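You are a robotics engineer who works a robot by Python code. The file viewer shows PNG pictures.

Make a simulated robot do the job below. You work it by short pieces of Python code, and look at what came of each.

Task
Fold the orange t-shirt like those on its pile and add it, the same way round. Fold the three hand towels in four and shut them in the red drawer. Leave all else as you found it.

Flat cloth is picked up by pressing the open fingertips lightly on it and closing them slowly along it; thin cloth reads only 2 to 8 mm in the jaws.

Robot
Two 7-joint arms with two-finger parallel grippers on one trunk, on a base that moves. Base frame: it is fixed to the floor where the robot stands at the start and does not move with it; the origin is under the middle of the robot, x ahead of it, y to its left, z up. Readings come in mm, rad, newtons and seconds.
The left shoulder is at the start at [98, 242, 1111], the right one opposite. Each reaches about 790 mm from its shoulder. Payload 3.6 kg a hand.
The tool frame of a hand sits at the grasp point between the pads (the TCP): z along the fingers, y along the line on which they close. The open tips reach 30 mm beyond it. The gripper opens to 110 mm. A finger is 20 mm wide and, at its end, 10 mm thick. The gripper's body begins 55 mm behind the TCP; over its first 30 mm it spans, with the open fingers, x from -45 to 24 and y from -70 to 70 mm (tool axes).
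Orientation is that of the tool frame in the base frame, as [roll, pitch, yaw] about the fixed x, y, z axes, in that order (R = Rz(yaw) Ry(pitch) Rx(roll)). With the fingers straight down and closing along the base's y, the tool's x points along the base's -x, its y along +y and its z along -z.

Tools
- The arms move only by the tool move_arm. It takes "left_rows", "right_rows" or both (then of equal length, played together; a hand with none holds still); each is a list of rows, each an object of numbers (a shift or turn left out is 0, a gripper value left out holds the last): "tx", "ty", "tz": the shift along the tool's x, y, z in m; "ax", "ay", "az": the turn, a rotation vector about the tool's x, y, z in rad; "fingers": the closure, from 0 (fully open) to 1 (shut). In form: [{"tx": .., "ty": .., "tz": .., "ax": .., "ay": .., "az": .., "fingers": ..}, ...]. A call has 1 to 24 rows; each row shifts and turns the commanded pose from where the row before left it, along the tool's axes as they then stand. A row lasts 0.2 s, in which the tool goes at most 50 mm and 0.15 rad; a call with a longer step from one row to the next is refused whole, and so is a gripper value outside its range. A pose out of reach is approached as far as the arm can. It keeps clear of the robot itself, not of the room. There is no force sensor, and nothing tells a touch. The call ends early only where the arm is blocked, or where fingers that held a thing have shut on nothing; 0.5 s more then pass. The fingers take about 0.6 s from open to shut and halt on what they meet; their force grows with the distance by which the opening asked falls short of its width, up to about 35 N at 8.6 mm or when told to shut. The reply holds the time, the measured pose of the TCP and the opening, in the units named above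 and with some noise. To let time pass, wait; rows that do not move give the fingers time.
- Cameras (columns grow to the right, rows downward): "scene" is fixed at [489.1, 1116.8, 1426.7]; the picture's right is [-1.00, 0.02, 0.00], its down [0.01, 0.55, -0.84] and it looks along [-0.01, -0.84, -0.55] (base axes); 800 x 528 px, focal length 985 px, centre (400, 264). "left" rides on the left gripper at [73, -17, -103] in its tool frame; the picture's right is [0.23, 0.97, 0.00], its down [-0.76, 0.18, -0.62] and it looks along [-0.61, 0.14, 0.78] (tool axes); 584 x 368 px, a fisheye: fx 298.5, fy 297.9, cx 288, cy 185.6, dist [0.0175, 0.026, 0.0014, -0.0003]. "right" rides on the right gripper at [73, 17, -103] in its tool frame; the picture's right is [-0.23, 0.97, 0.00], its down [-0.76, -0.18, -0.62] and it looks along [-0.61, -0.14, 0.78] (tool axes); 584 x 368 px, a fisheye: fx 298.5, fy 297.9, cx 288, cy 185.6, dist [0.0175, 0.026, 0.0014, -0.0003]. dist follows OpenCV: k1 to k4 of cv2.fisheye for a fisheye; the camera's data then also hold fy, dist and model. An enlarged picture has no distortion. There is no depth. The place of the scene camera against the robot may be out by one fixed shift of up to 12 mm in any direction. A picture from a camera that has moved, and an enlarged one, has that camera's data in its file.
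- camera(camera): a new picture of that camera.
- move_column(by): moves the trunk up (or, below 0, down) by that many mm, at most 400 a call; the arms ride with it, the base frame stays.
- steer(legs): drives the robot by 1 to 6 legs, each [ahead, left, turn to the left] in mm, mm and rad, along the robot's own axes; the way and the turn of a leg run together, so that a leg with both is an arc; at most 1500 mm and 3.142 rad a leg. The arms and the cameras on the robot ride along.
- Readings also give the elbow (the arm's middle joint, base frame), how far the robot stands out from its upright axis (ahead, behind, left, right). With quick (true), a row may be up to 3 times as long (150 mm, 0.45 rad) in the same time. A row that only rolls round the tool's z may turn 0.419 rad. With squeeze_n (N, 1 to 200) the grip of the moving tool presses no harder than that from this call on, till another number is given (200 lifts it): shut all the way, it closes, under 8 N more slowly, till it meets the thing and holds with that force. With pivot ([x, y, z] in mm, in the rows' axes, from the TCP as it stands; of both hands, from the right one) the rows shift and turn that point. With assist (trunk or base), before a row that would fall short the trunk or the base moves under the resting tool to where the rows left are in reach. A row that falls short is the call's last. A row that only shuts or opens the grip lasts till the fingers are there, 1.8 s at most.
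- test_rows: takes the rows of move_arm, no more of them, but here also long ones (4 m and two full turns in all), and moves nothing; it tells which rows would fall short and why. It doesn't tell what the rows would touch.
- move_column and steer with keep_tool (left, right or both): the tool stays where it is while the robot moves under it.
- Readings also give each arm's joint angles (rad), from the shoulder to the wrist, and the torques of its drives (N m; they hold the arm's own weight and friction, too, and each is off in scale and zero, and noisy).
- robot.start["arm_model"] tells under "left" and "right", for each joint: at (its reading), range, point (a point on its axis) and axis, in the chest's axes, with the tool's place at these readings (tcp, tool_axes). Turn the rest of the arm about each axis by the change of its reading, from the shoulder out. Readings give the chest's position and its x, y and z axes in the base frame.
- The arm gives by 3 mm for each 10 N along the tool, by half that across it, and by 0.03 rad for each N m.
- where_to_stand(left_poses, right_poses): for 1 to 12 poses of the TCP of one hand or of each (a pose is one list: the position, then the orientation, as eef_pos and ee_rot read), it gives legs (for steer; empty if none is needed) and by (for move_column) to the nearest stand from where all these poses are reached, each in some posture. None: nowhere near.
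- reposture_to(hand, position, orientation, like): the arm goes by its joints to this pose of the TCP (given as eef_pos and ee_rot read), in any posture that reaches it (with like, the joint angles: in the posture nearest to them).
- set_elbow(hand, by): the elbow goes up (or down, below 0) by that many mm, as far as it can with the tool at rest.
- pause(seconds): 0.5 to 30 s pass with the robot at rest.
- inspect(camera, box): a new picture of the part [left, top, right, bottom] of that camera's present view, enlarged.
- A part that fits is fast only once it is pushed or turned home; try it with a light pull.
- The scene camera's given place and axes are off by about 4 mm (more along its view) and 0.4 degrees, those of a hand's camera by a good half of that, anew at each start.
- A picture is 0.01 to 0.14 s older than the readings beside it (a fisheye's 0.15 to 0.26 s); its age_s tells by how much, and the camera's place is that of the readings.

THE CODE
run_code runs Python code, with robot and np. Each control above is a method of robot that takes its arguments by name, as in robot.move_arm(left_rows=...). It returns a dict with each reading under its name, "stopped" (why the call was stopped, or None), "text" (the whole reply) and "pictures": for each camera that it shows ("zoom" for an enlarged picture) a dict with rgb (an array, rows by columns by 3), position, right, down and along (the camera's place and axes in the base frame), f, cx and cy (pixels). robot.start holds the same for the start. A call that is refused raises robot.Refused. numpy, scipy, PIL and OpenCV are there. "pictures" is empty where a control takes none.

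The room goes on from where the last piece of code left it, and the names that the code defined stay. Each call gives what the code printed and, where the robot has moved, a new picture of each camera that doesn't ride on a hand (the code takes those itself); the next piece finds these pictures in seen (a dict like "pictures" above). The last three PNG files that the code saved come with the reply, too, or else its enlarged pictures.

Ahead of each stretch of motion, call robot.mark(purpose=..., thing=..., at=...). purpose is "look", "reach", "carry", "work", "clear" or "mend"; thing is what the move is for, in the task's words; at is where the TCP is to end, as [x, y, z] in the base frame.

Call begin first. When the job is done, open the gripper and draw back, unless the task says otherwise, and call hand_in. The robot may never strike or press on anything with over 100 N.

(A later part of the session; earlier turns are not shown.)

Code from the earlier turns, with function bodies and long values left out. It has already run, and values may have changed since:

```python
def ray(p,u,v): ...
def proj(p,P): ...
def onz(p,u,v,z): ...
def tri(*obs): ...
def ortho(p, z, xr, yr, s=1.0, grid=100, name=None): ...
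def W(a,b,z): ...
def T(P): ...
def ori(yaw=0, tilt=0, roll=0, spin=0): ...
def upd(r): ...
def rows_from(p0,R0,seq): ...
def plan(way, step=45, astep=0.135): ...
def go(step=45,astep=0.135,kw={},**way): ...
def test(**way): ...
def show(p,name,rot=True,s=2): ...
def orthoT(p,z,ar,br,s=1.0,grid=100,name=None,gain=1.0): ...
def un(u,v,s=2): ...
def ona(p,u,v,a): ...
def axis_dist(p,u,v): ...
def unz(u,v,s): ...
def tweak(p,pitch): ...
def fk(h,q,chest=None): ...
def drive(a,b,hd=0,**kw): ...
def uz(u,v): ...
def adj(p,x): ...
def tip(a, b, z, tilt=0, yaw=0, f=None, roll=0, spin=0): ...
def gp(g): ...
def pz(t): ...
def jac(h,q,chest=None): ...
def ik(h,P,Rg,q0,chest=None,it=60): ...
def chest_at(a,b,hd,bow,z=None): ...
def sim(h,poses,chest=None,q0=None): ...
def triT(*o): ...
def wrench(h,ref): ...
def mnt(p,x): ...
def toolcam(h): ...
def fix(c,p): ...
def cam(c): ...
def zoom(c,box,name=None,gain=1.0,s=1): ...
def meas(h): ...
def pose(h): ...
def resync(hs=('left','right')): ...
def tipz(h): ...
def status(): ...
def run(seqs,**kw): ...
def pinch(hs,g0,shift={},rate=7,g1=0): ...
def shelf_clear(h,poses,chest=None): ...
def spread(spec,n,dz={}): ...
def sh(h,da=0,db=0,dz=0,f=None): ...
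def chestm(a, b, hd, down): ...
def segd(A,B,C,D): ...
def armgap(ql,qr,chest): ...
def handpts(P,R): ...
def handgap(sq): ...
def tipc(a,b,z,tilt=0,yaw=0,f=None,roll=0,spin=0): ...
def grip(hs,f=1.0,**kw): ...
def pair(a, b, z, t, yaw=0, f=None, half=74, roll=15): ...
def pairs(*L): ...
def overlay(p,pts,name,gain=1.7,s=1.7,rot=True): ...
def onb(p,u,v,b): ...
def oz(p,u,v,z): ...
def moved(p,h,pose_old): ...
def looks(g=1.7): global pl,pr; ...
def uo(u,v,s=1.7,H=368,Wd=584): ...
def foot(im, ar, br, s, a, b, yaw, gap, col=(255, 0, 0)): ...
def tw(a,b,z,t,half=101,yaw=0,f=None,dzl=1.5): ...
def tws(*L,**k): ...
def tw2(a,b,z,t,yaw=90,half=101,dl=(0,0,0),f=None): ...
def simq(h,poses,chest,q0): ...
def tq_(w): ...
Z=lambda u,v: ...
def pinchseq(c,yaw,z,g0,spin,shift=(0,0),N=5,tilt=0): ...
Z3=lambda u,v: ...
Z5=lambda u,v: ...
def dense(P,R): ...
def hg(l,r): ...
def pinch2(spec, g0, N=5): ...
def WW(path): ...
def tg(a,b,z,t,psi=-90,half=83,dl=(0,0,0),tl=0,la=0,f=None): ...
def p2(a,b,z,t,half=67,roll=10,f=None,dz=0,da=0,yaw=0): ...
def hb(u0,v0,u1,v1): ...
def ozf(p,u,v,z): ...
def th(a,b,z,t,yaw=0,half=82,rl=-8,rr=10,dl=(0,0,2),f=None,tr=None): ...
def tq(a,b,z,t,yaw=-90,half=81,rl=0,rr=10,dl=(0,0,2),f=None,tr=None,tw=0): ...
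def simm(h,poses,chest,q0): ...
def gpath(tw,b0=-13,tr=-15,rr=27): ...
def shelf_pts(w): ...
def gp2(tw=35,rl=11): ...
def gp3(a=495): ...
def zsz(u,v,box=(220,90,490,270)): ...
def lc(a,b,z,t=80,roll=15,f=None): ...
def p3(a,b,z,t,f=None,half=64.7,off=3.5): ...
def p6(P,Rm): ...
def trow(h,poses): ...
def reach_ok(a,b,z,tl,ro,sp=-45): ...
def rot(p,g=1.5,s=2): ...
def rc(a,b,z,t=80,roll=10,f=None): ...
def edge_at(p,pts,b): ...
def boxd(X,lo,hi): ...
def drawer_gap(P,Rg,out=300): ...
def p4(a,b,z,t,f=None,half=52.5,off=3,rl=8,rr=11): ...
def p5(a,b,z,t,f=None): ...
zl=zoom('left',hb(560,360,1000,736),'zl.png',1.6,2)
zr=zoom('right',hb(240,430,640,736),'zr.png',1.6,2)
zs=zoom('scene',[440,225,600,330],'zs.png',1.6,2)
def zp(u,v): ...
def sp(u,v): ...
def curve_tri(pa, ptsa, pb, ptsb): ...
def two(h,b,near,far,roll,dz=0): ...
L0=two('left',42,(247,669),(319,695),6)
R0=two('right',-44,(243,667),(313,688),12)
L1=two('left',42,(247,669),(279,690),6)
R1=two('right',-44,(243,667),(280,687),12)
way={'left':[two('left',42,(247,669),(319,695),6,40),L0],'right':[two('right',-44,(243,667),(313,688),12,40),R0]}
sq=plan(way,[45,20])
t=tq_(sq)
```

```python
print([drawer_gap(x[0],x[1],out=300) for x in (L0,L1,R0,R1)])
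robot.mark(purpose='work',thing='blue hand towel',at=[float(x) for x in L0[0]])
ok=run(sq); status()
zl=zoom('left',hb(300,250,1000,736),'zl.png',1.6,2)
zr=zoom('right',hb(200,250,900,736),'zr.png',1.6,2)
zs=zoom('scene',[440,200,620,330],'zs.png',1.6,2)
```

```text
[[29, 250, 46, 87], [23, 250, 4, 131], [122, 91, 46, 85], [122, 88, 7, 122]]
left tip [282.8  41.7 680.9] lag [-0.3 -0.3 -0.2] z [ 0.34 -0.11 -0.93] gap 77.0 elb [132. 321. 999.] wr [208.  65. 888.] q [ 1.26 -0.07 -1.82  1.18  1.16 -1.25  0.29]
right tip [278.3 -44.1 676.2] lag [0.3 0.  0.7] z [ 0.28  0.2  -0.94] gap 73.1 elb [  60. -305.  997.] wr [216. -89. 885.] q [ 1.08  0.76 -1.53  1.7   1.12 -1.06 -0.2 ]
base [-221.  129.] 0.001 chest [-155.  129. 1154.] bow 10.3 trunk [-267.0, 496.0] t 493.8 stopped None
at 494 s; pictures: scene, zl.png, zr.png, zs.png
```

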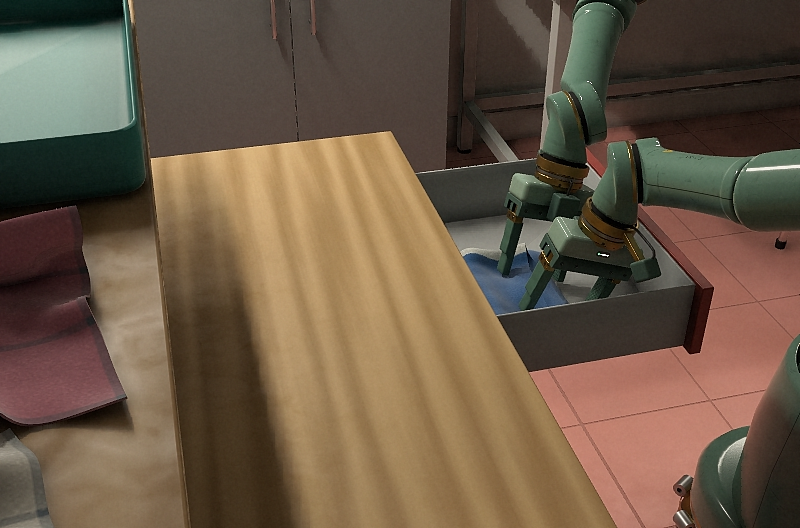

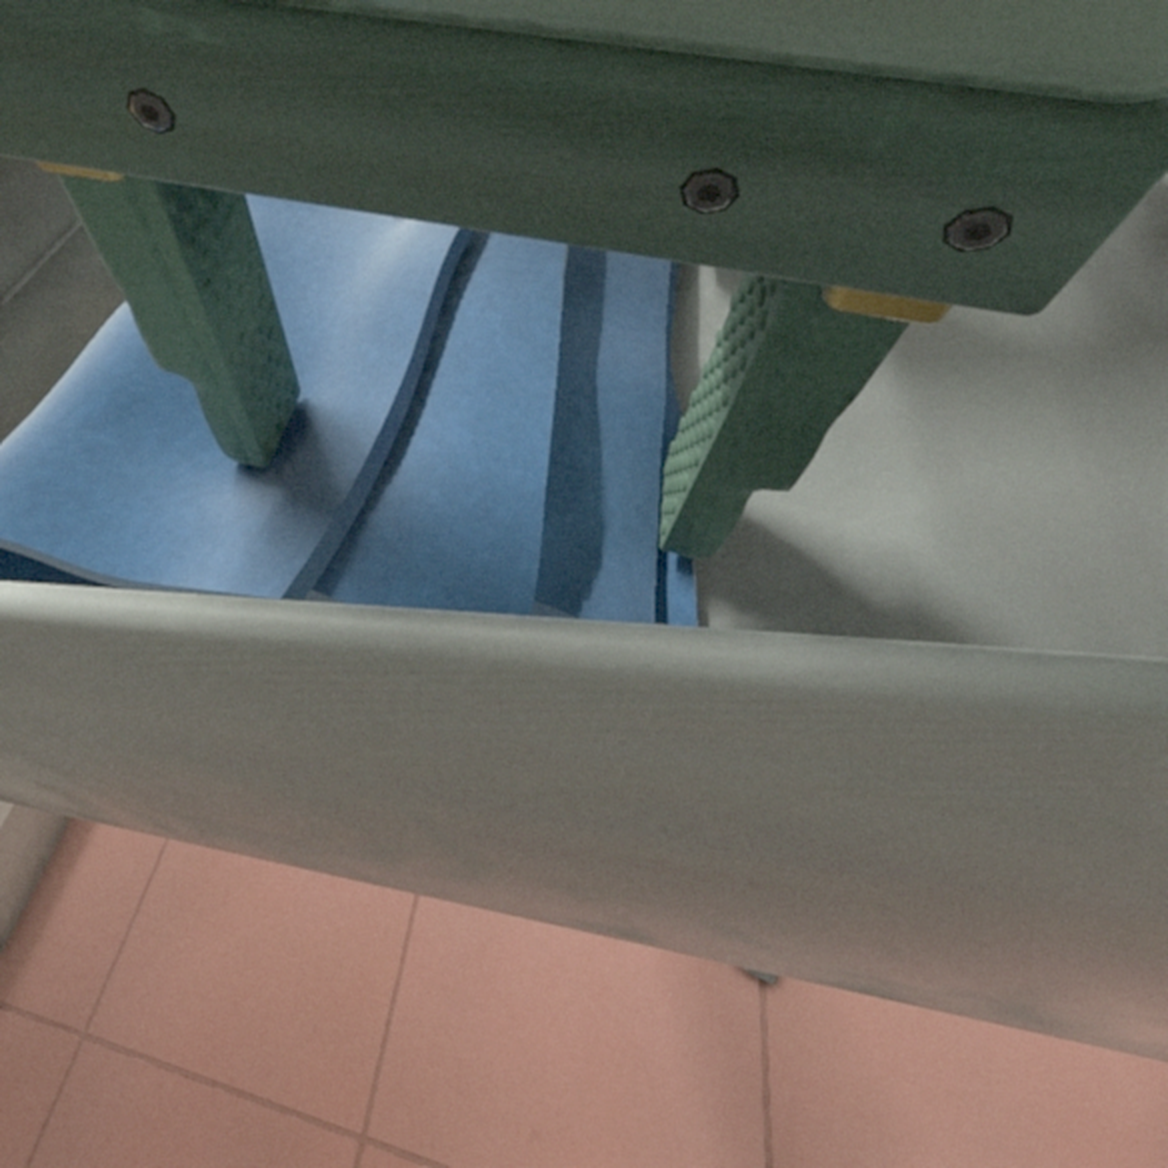

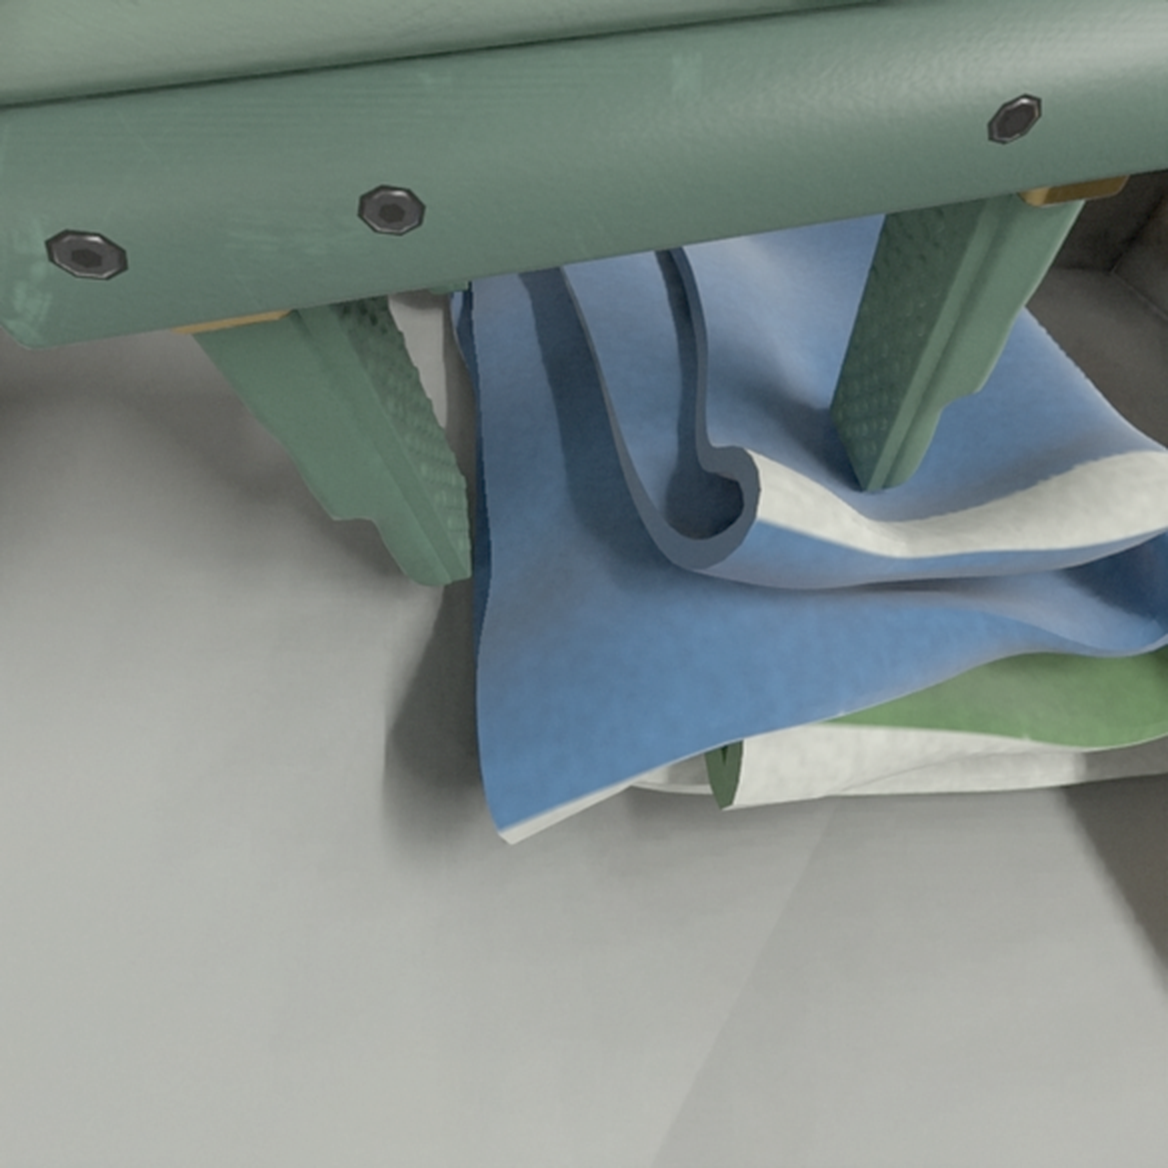

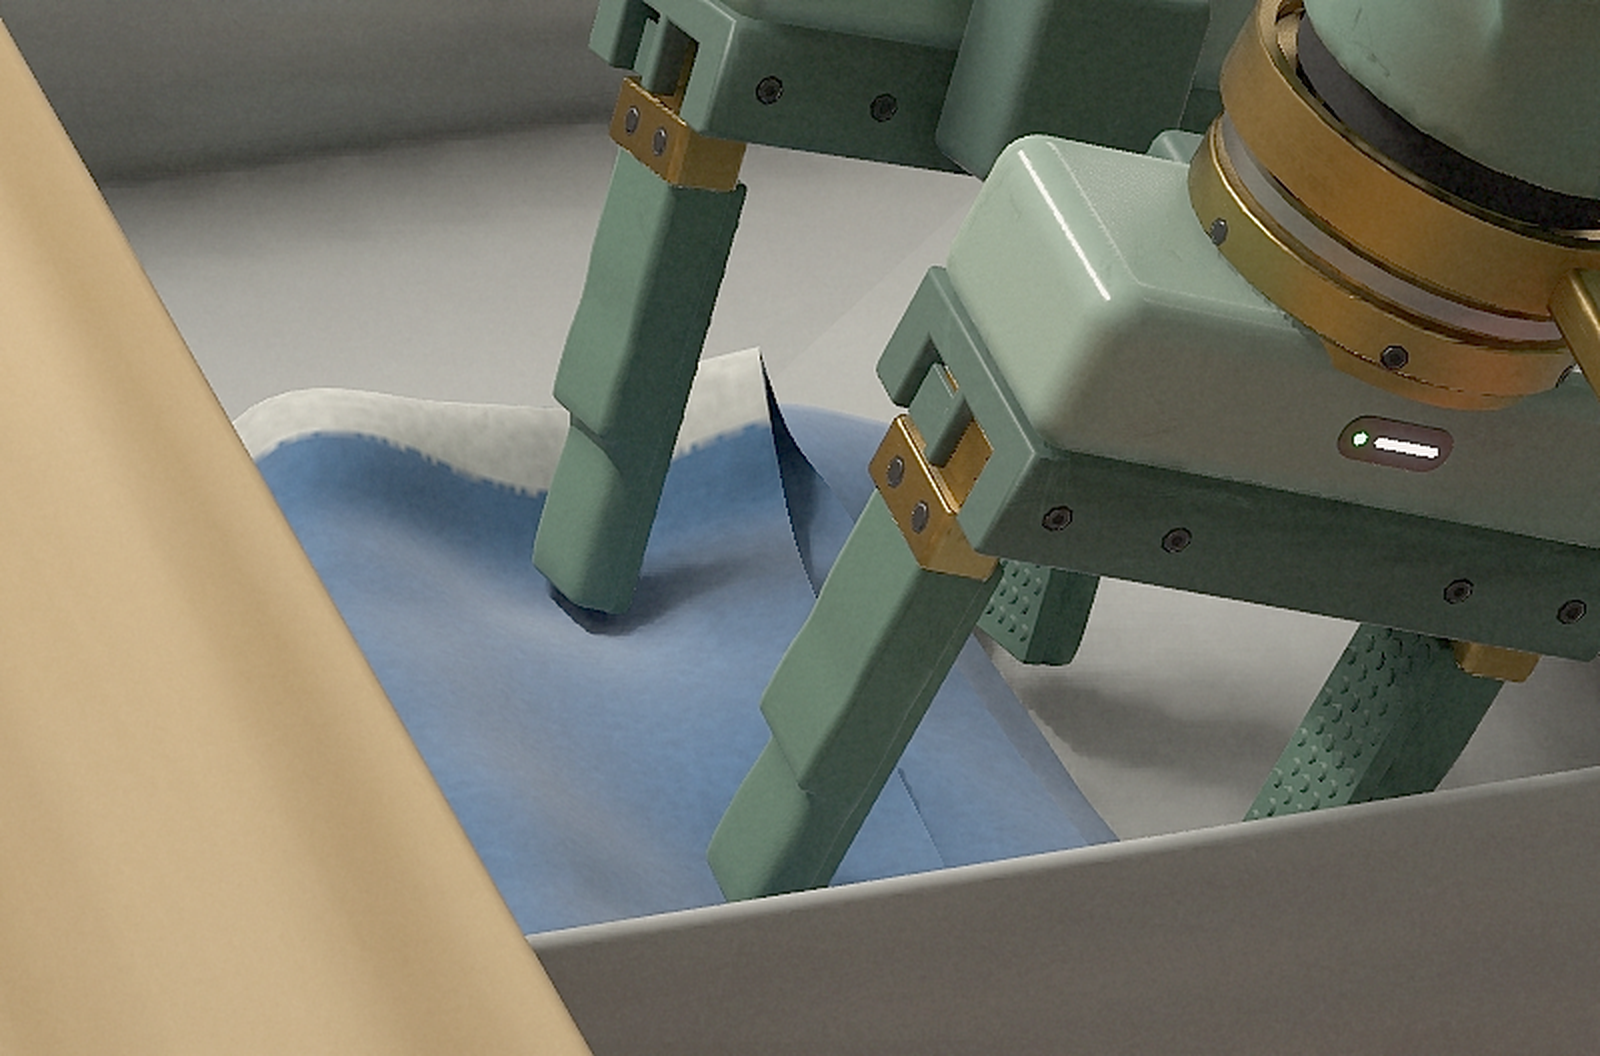

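```python
N=5
sl=[two('left',42,(247,669+2*j/N),(319-37*j/N,695-6*j/N),6) for j in range(1,N+1)]
sr=[two('right',-44-6*j/N,(243,667+2*j/N),(313-33*j/N,688-2*j/N),12) for j in range(1,N+1)]
print([drawer_gap(x[0],x[1],out=300) for x in (sl[-1],sr[-1])])
assert min(drawer_gap(*sl[-1][:2],out=300))>8 and min(drawer_gap(*sr[-1][:2],out=300))>8
robot.mark(purpose='work',thing='blue hand towel',at=[float(x) for x in sl[-1][0]])
ok=run({'left':sl,'right':sr}); status()
zl=zoom('left',hb(300,250,1000,736),'zl.png',1.6,2)
zr=zoom('right',hb(200,250,900,736),'zr.png',1.6,2)
zs=zoom('scene',[440,200,620,330],'zs.png',1.6,2)
```

```text
[[26, 250, 13, 119], [128, 83, 15, 115]]
left tip [264.2  40.6 679.4] lag [-0.3 -1.1  0.4] z [ 0.46 -0.12 -0.88] gap 38.7 elb [128. 330. 990.] wr [164.  66. 875.] q [ 1.24 -0.05 -1.88  1.33  0.95 -1.32  0.52]
right tip [261.5 -49.3 676.7] lag [-0.2  0.6  1. ] z [ 0.41  0.21 -0.89] gap 40.5 elb [  32. -323.  988.] wr [170. -96. 874.] q [ 0.96  0.83 -1.51  1.83  0.8  -1.01 -0.05]
base [-220.  129.] 0.001 chest [-155.  129. 1154.] bow 10.3 trunk [-267.0, 496.0] t 495.3 stopped None
at 495 s; pictures: scene, zl.png, zr.png, zs.png
```

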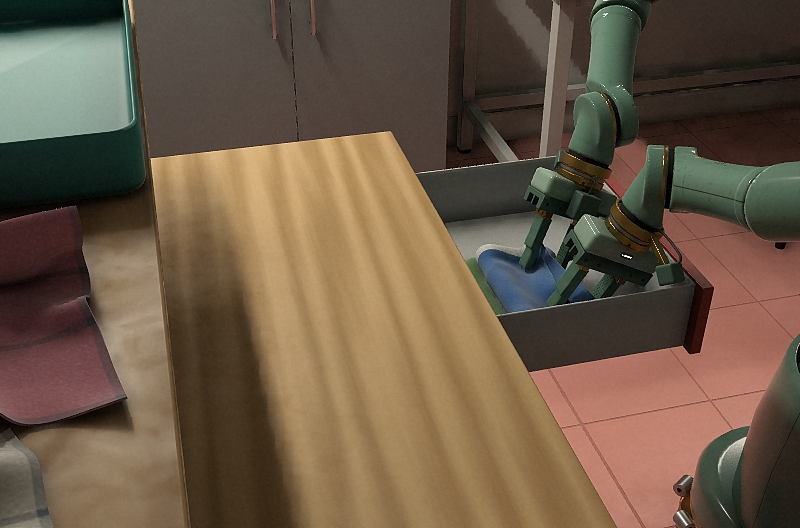

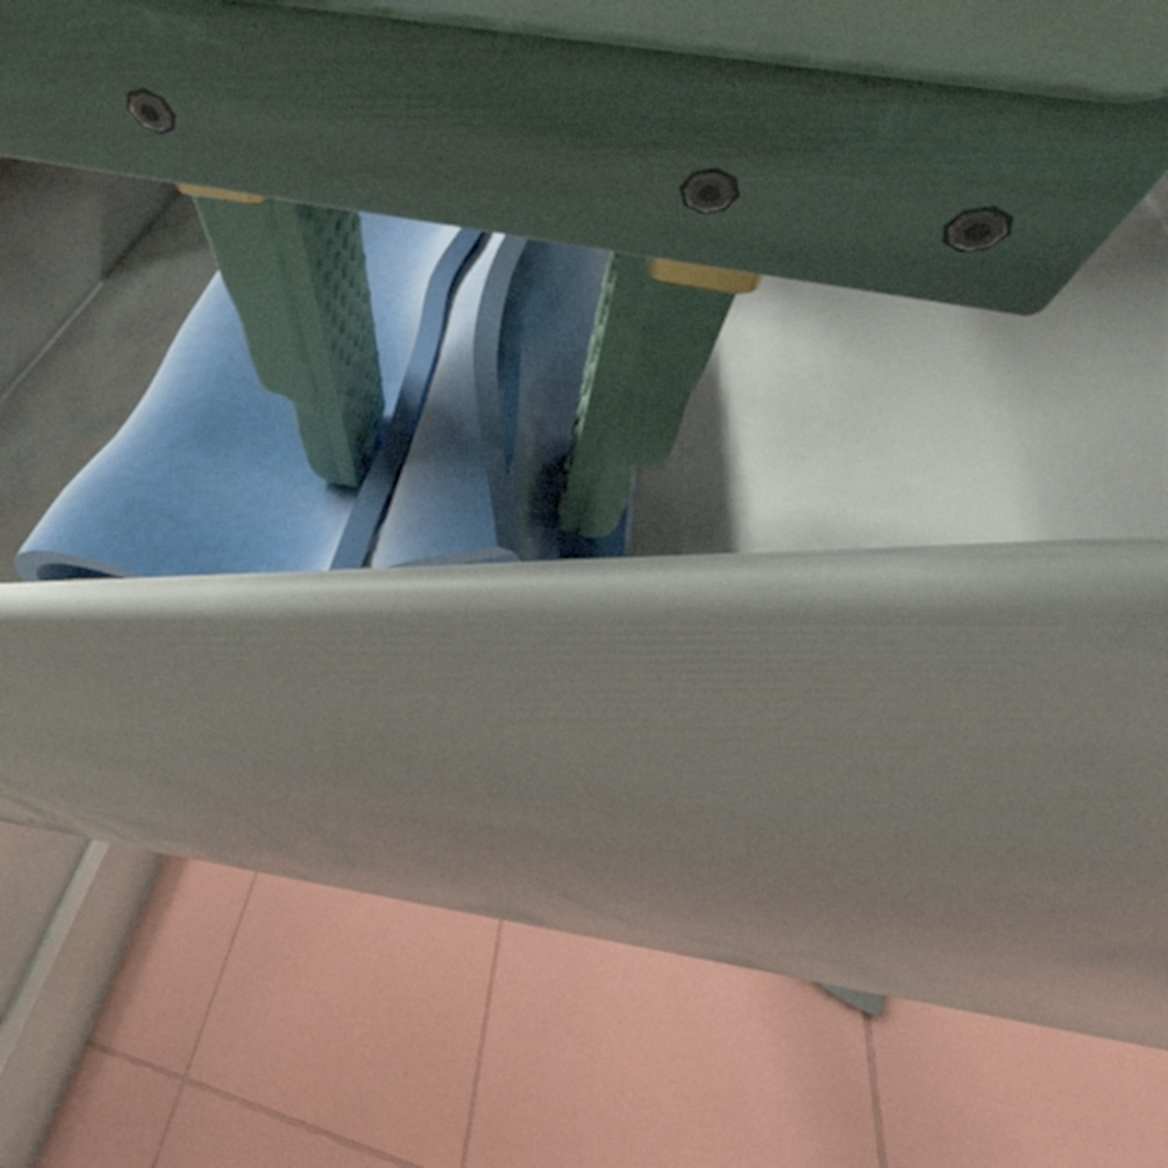

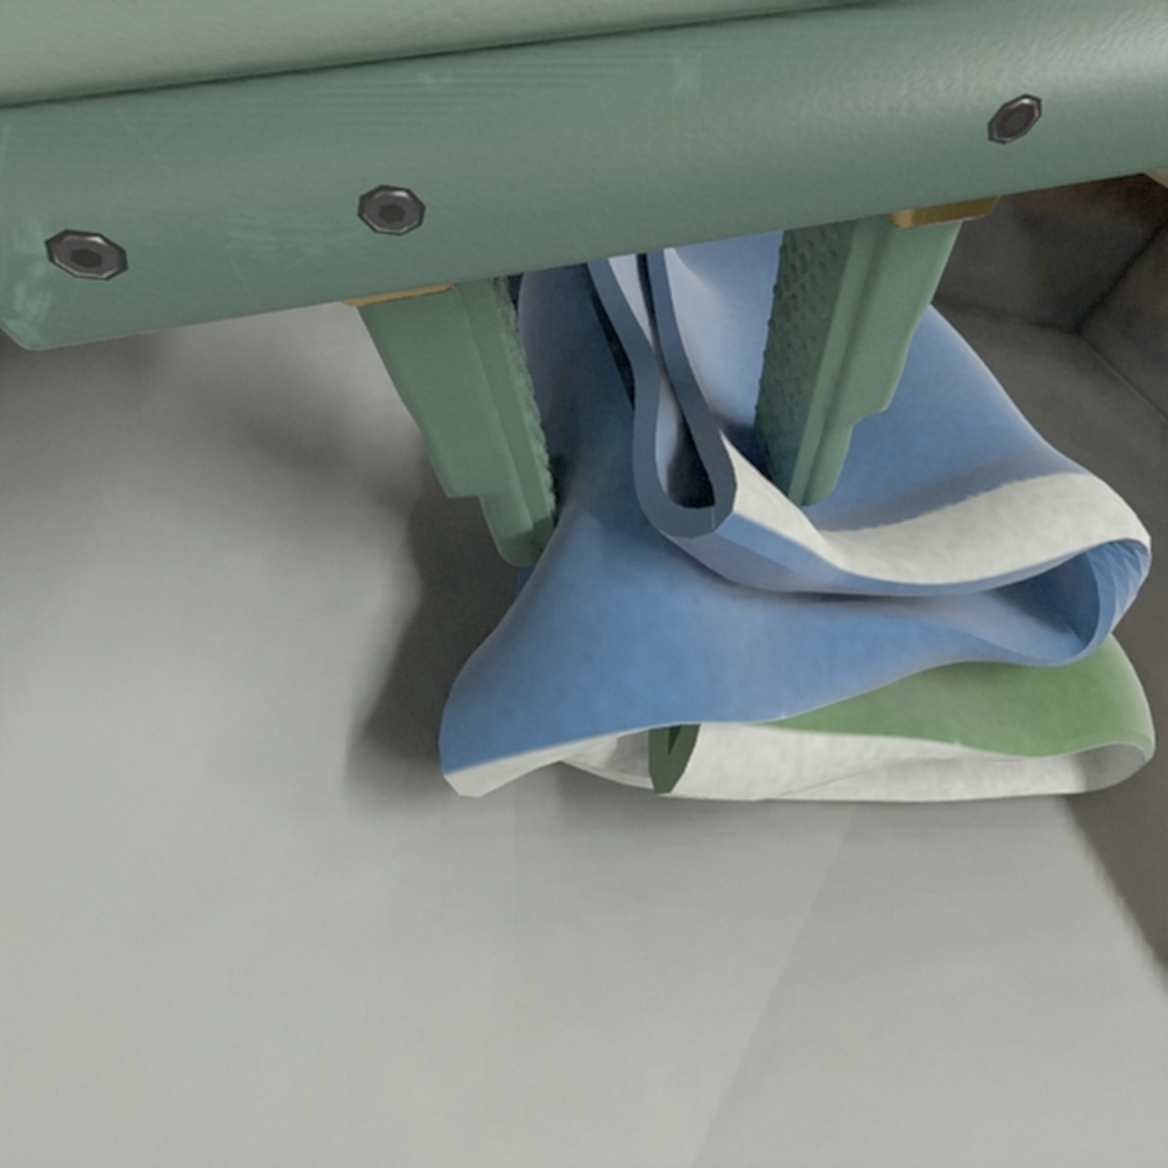

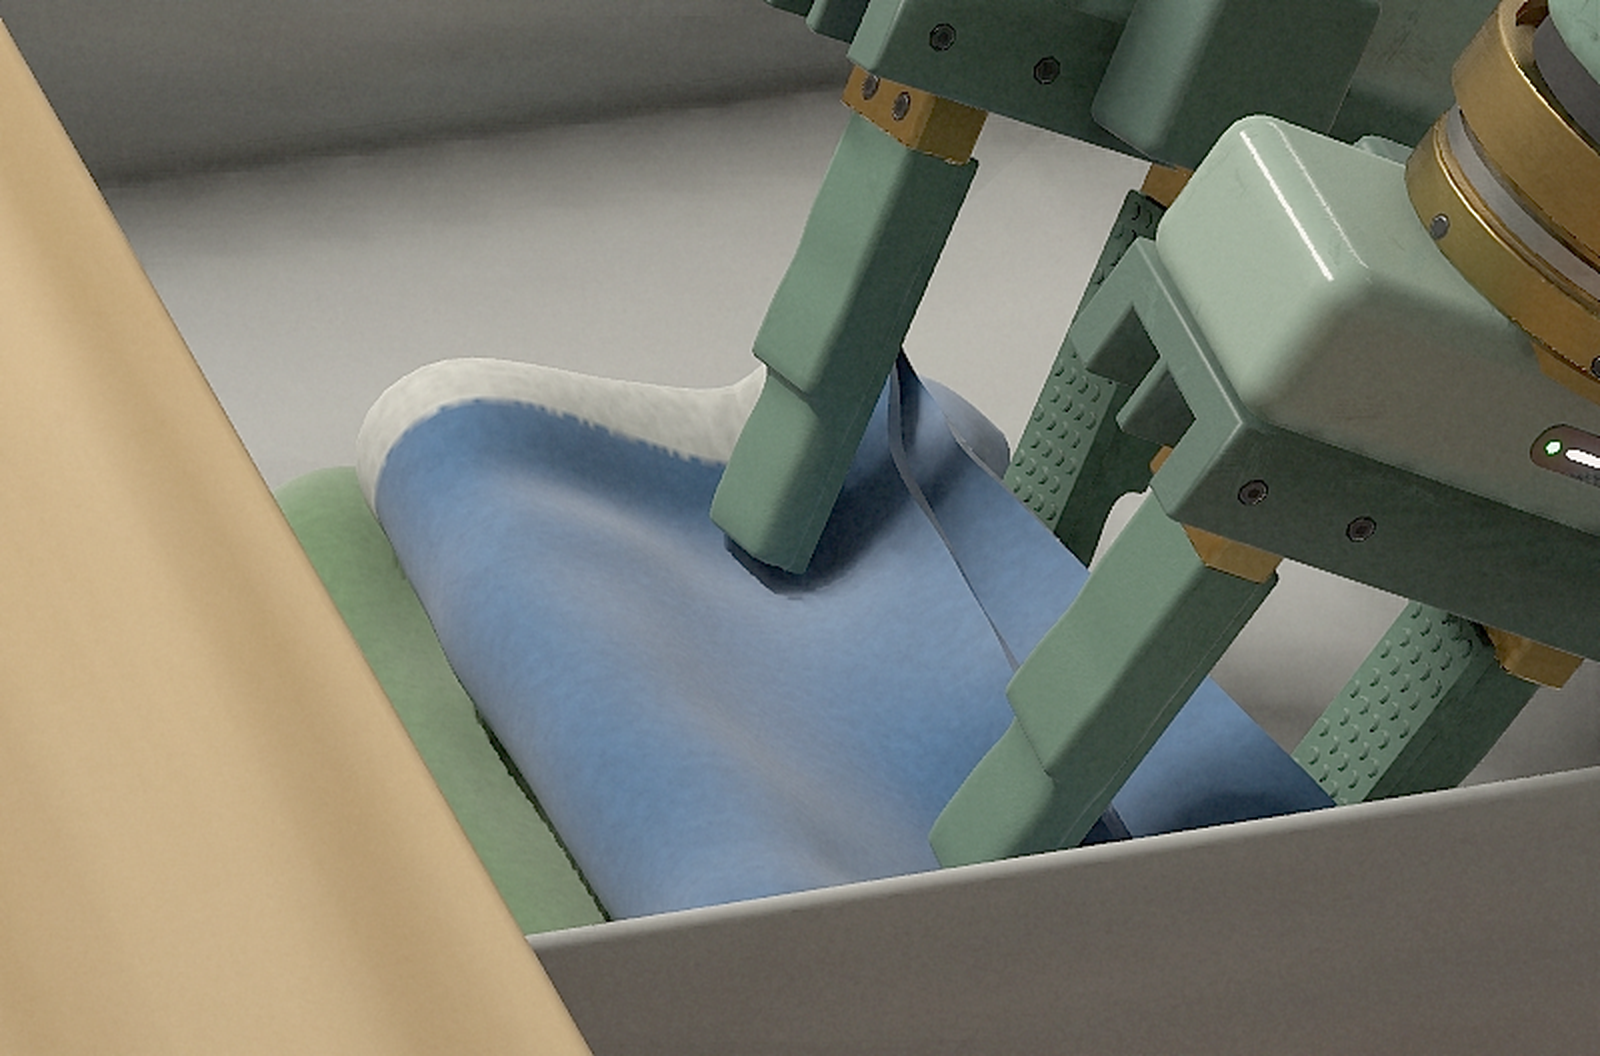

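```python
way={'left':[lc(260,41,715,27,6,gp(46)),lc(275,45,820,36,6,gp(60))],'right':[rc(257,-49,712,24,12,gp(46)),rc(270,-55,825,36,12,gp(60))]}
robot.mark(purpose='clear',thing='blue hand towel',at=[float(x) for x in way['left'][-1][0]])
sq=plan(way,[20,45]); t=tq_(sq); print(t)
assert 'every row' in t
ok=run(sq); status()
zl=zoom('left',hb(560,330,1060,736),'zl.png',1.6,2)
zr=zoom('right',hb(200,400,640,736),'zr.png',1.6,2)
zs=zoom('scene',[440,225,600,330],'zs.png',1.6,2)
```

```text
every row is in reach
left tip [274.8  44.9 818.7] lag [-0.1 -0.1 -0.4] z [ 0.58 -0.11 -0.81] gap 59.8 elb [ 161.  351. 1055.] wr [145.  68. 997.] q [ 1.46  0.02 -1.78  1.7   1.13 -1.7   0.74]
right tip [269.8 -54.5 822.4] lag [-0.1  0.5 -0.8] z [ 0.57  0.21 -0.79] gap 59.6 elb [  23. -360. 1039.] wr [ 143. -100.  999.] q [ 1.11  1.   -1.4   2.23  0.87 -1.3   0.11]
base [-221.  129.] 0.001 chest [-155.  128. 1153.] bow 10.4 trunk [-267.0, 496.0] t 497.4 stopped None
at 497 s; pictures: scene, zl.png, zr.png, zs.png
```

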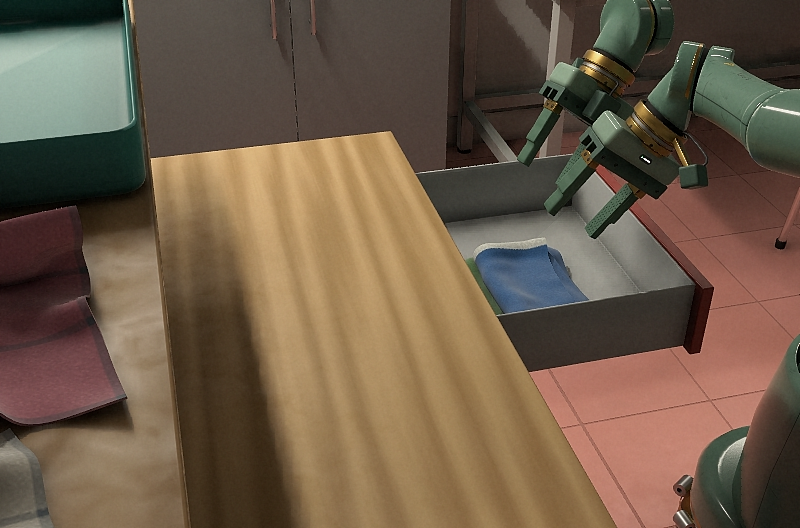

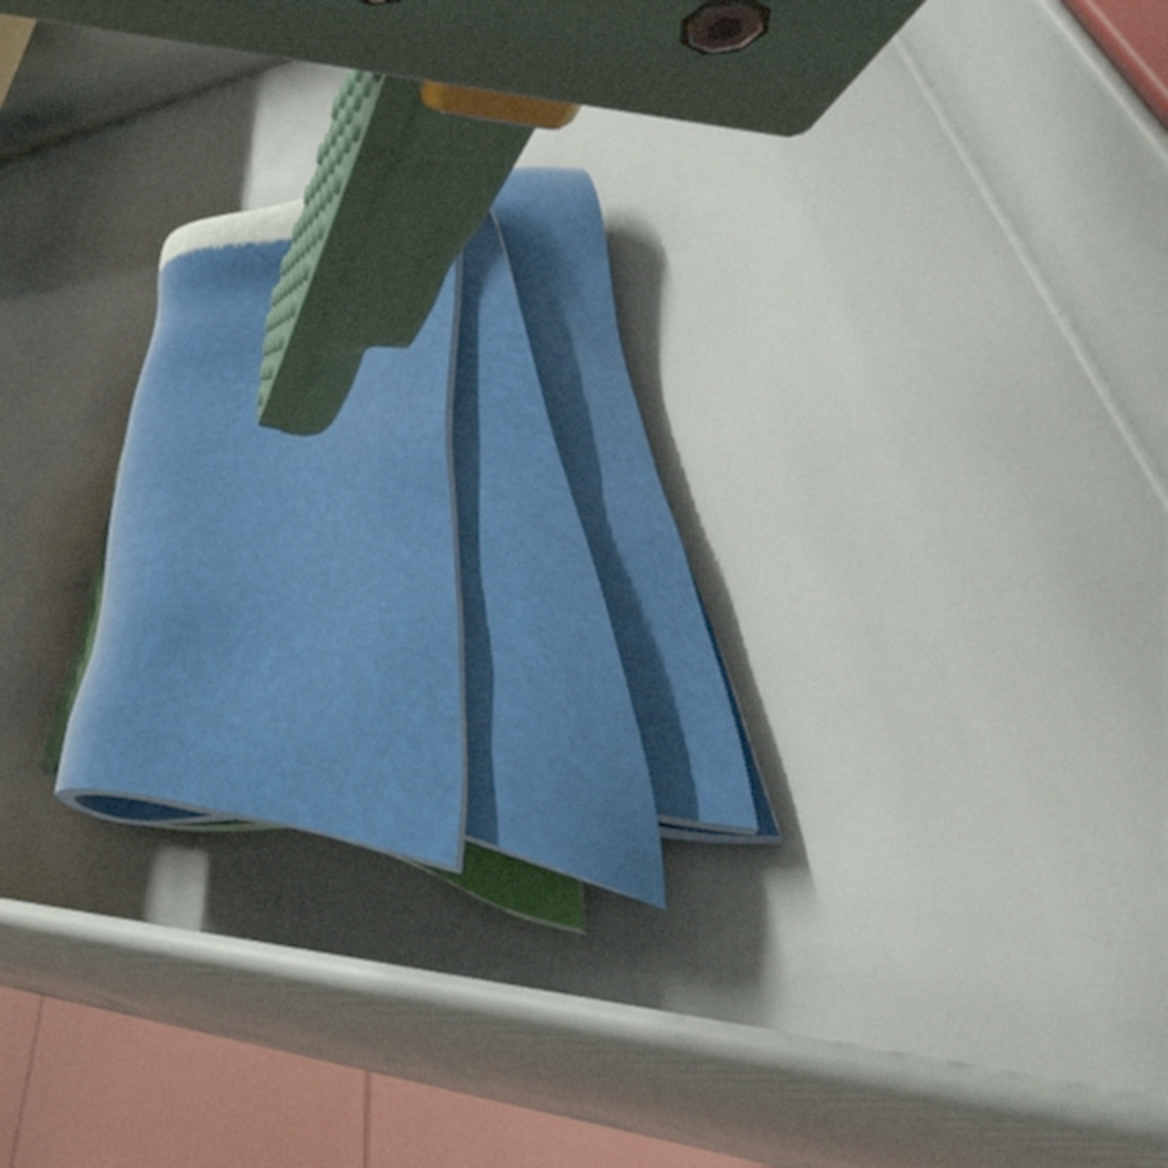

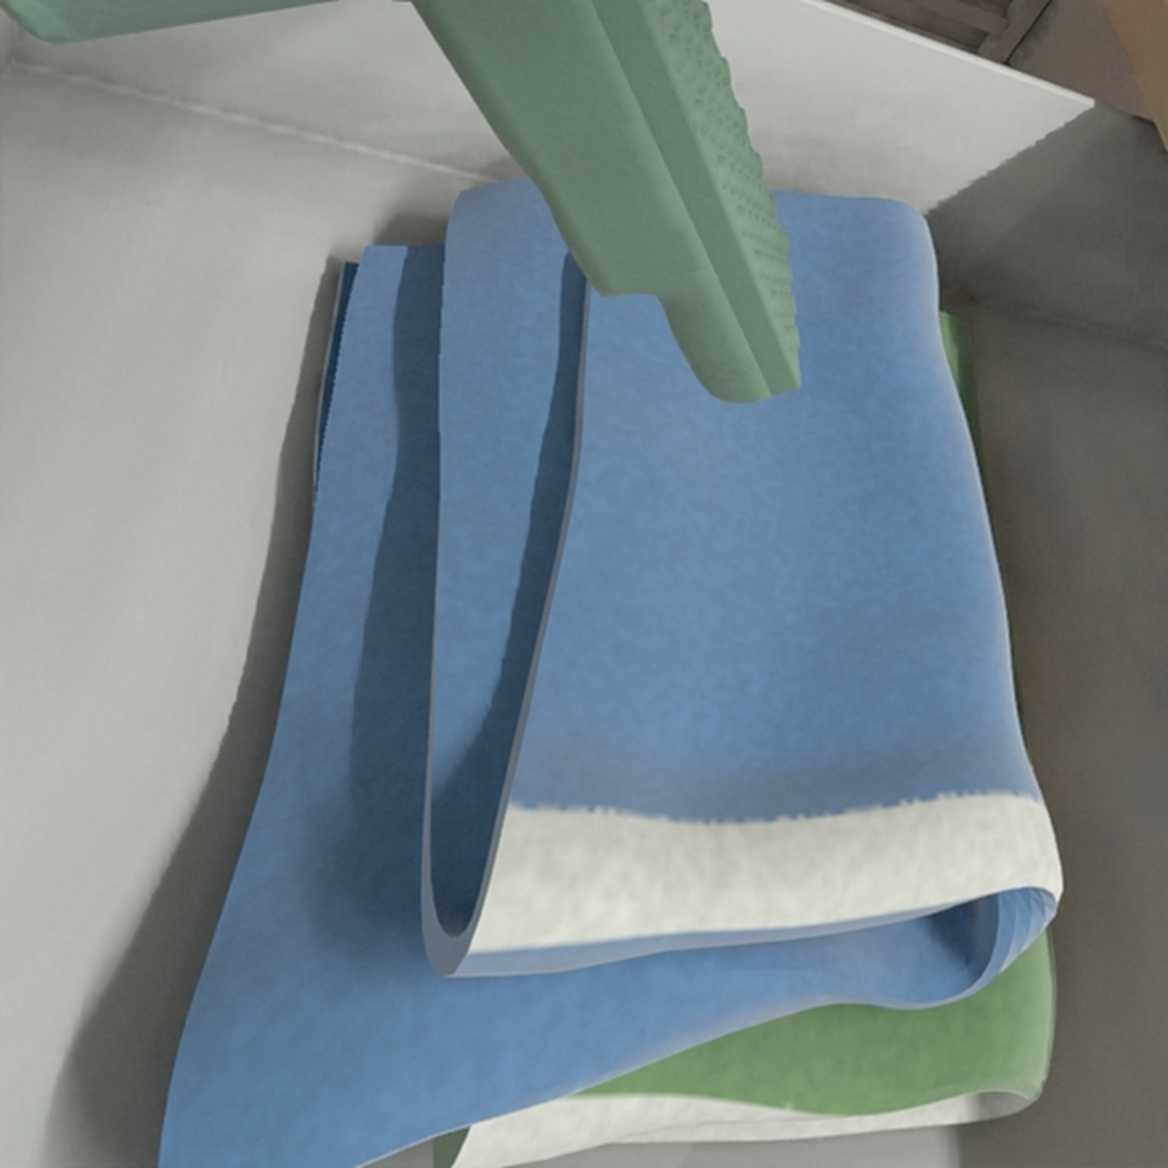

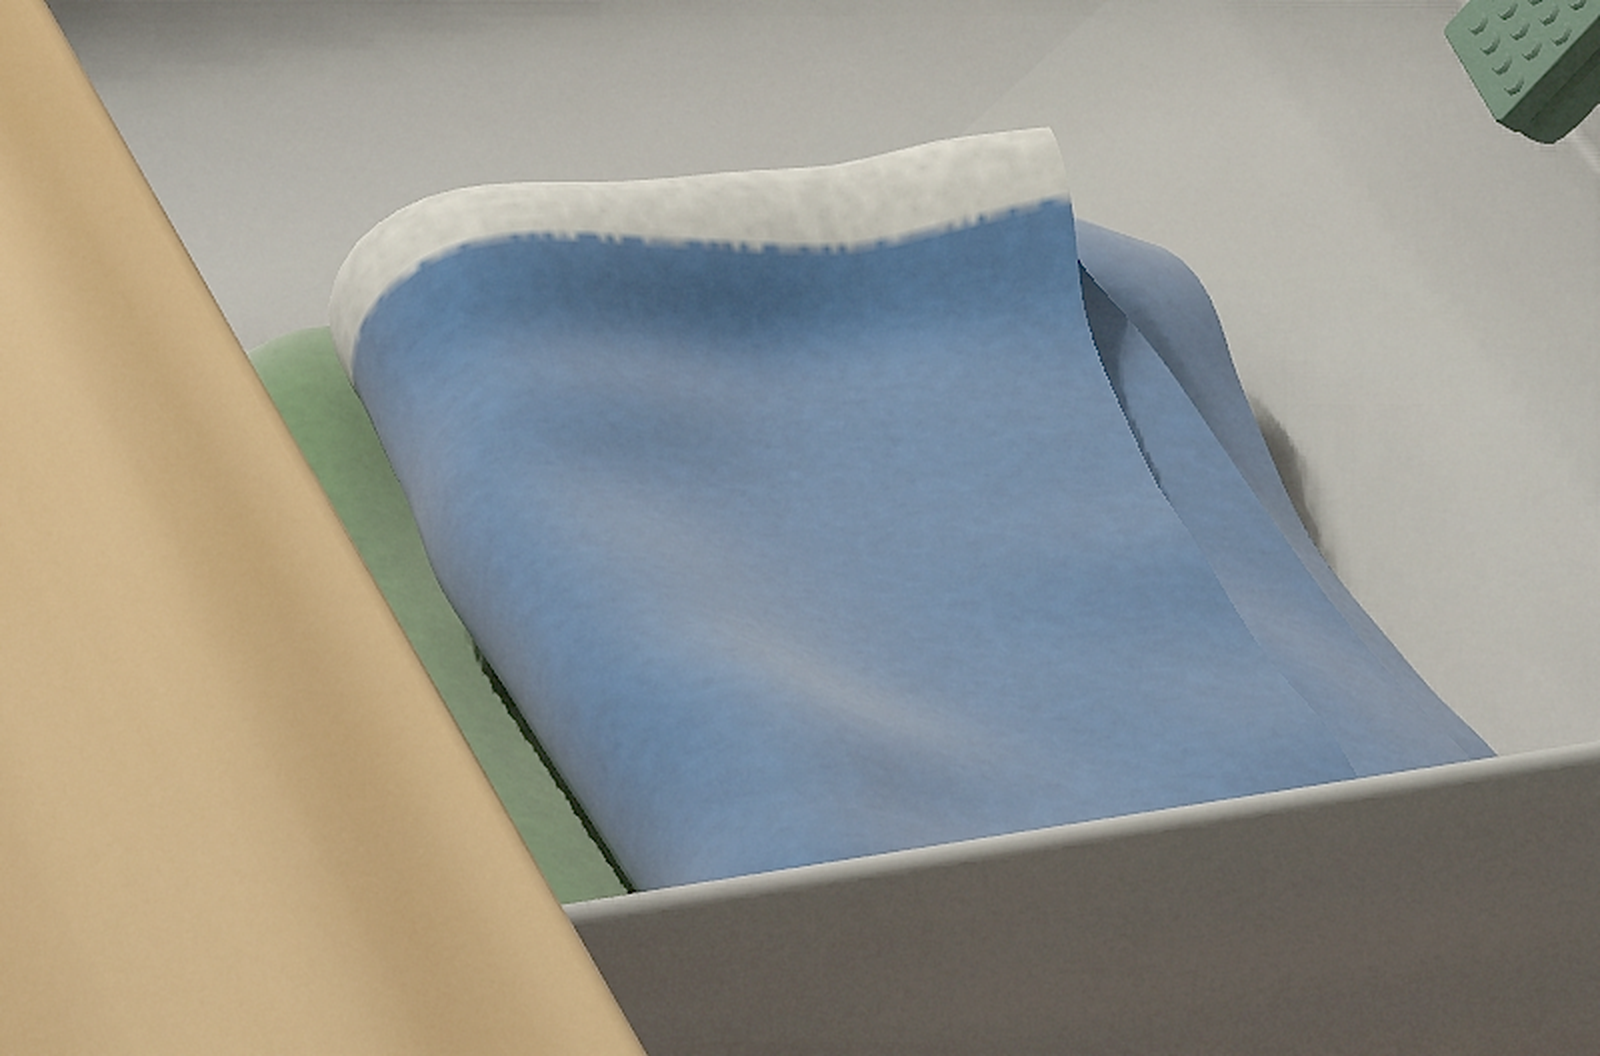

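```python
print('U corner',triT((zs,*sp(1052,130)),(zr,*zp(462,968))))
print('white edge',triT((zs,*sp(1071,200)),(zr,*zp(508,803))))
print('third corner',triT((zl,*zp(757,830)),(zr,*zp(366,246))))
print('lowest corner',triT((zl,*zp(779,838)),(zr,*zp(345,263))))
print('fold corner',triT((zl,*zp(62,790)),(zr,*zp(915,205))))
print('white fold',triT((zl,*zp(161,268)),(zr,*zp(1040,800))))
print('green fold',triT((zl,*zp(42,768)),(zr,*zp(962,318))))
print('top edge (scene-left)')
curve_tri(zs,[sp(1170,500),sp(1235,600),sp(1290,680),sp(1350,765)],zl,[zp(*x) for x in [(460,260),(448,430),(455,540),(461,660),(465,760),(460,866)]])
for z in (680,690,700): print(z,'top-left',oz(zl,*zp(461,868),z),'2nd-left',oz(zl,*zp(665,906),z))
for z in (662,670,680): print(z,'green-left',oz(zl,*zp(584,931),z),'lower right',oz(zl,*zp(590,172),z))
zr2=zoom('right',hb(200,560,600,736),'zr.png',1.6,2)
```

```text
U corner (array([243.7, -88.1, 708.1]), [3.3, 3.3])
white edge (array([247.7, -68.8, 709.1]), [4.2, 4.2])
third corner (array([212. ,  66.1, 671.6]), [3.3, 3.3])
lowest corner (array([209.3,  65.4, 665.4]), [3.4, 3.4])
fold corner (array([335.1,  81. , 716.5]), [4.3, 4.3])
white fold (array([336.5, -69. , 717.6]), [3.4, 3.4])
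green fold (array([362.7,  69.3, 690.8]), [4.2, 4.2])
top edge (scene-left)
   (array([258.1, -16. , 697.1]), [0.1, 0.1]) 35
   (array([258.7,   7.5, 697. ]), [0.0, 0.0]) 63
   (array([258.7,  25.6, 696.8]), [0.1, 0.1]) 89
   (array([258.9,  45.3, 697.1]), [0.1, 0.1]) 119
680 top-left [267.  79. 680.] 2nd-left [231.  81. 680.]
690 top-left [264.  81. 690.] 2nd-left [230.  84. 690.]
700 top-left [260.  84. 700.] 2nd-left [228.  86. 700.]
662 green-left [250.  83. 662.] lower right [ 220. -122.  662.]
670 green-left [248.  85. 670.] lower right [ 219. -114.  670.]
680 green-left [245.  87. 680.] lower right [ 218. -103.  680.]
at 497 s; pictures: zr.png
```

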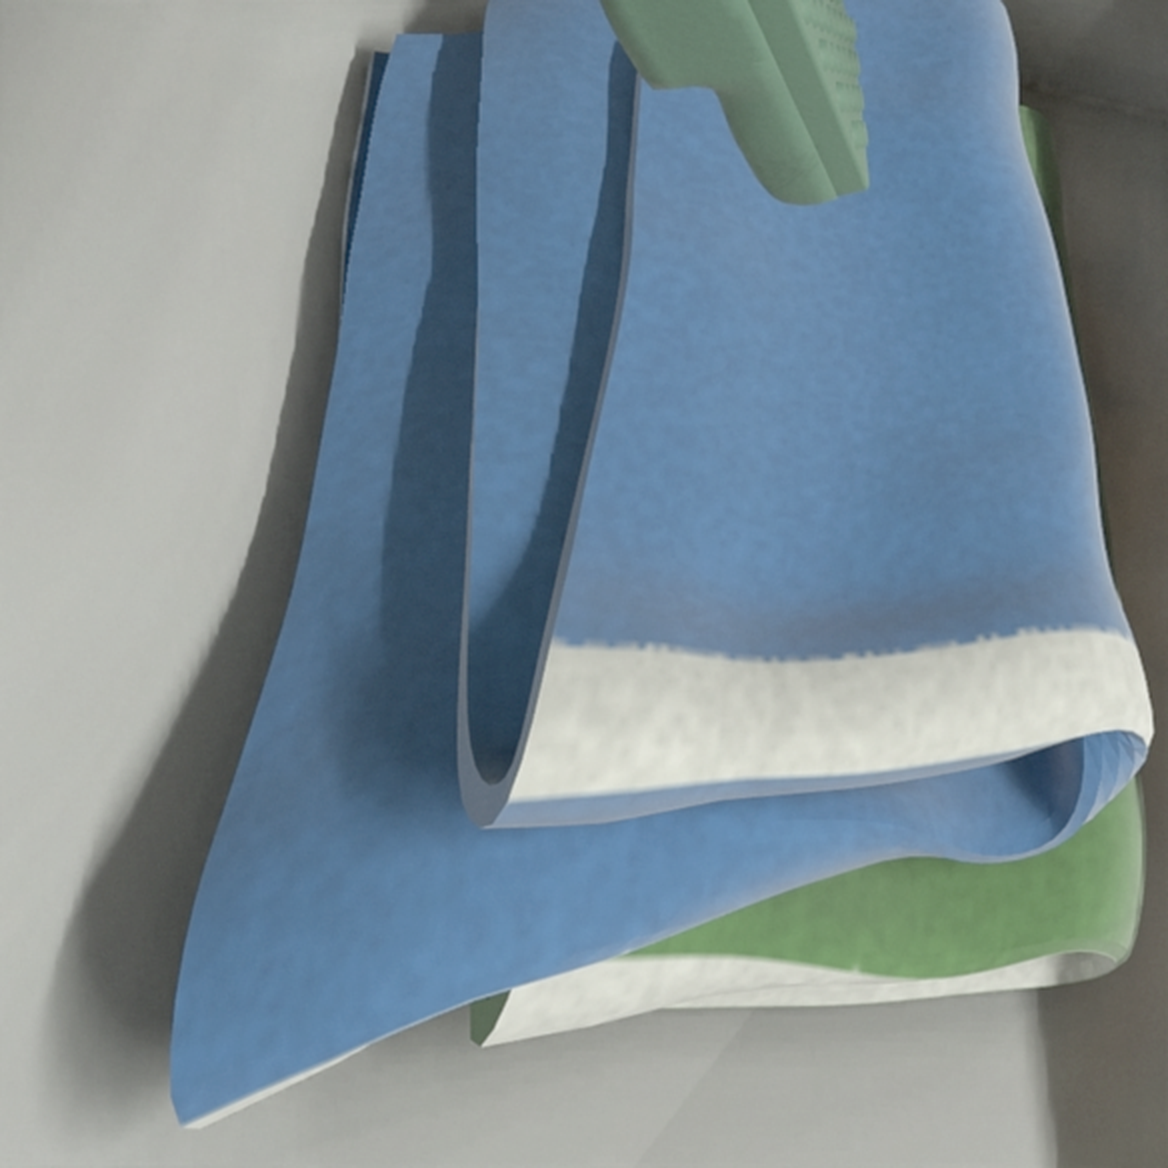

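```python
bb=62
def far_pose(af,zf,g,t,b=bb,roll=4):
    c=np.array([af,zf])-g/2*np.array([np.cos(np.radians(t)),np.sin(np.radians(t))])
    return lc(c[0],b,c[1],t,roll,gp(g))
P0=far_pose(281,691,38,11)
ends=[far_pose(281,691,0,11),far_pose(270,712,0,11,58),far_pose(244,706,0,11,50)]
print([drawer_gap(*x[:2],out=300) for x in [P0]+ends])
way={'left':[far_pose(281,730,38,14),P0]}
sq=plan(way,[45,20]); t=tq_(sq); print(t)
assert 'every row' in t and min(drawer_gap(*P0[:2],out=300))>8
robot.mark(purpose='reach',thing='blue hand towel',at=[float(x) for x in P0[0]])
ok=run(sq); status()
zl=zoom('left',hb(300,250,1000,736),'zl.png',1.6,2)
zr=zoom('right',hb(200,300,640,640),'zr.png',1.6,2)
```

```text
[[16, 267, 43, 93], [18, 268, 62, 75], [38, 266, 58, 90], [37, 257, 34, 114]]
every row is in reach
left tip [261.6  61.7 686.6] lag [-0.9 -0.2 -0.2] z [ 0.19 -0.07 -0.98] gap 37.8 elb [134. 338. 998.] wr [218.  77. 903.] q [ 1.26 -0.02 -1.74  1.24  1.34 -1.39  0.23]
right tip [269.9 -54.4 823.2] lag [-0.1  0.6 -0.1] z [ 0.57  0.21 -0.79] gap 59.6 elb [  23. -360. 1039.] wr [ 143. -100. 1000.] q [ 1.11  1.   -1.4   2.24  0.88 -1.3   0.11]
base [-221.  129.] 0.001 chest [-155.  128. 1153.] bow 10.4 trunk [-267.0, 496.0] t 498.9 stopped None
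at 499 s; pictures: scene, zl.png, zr.png
```

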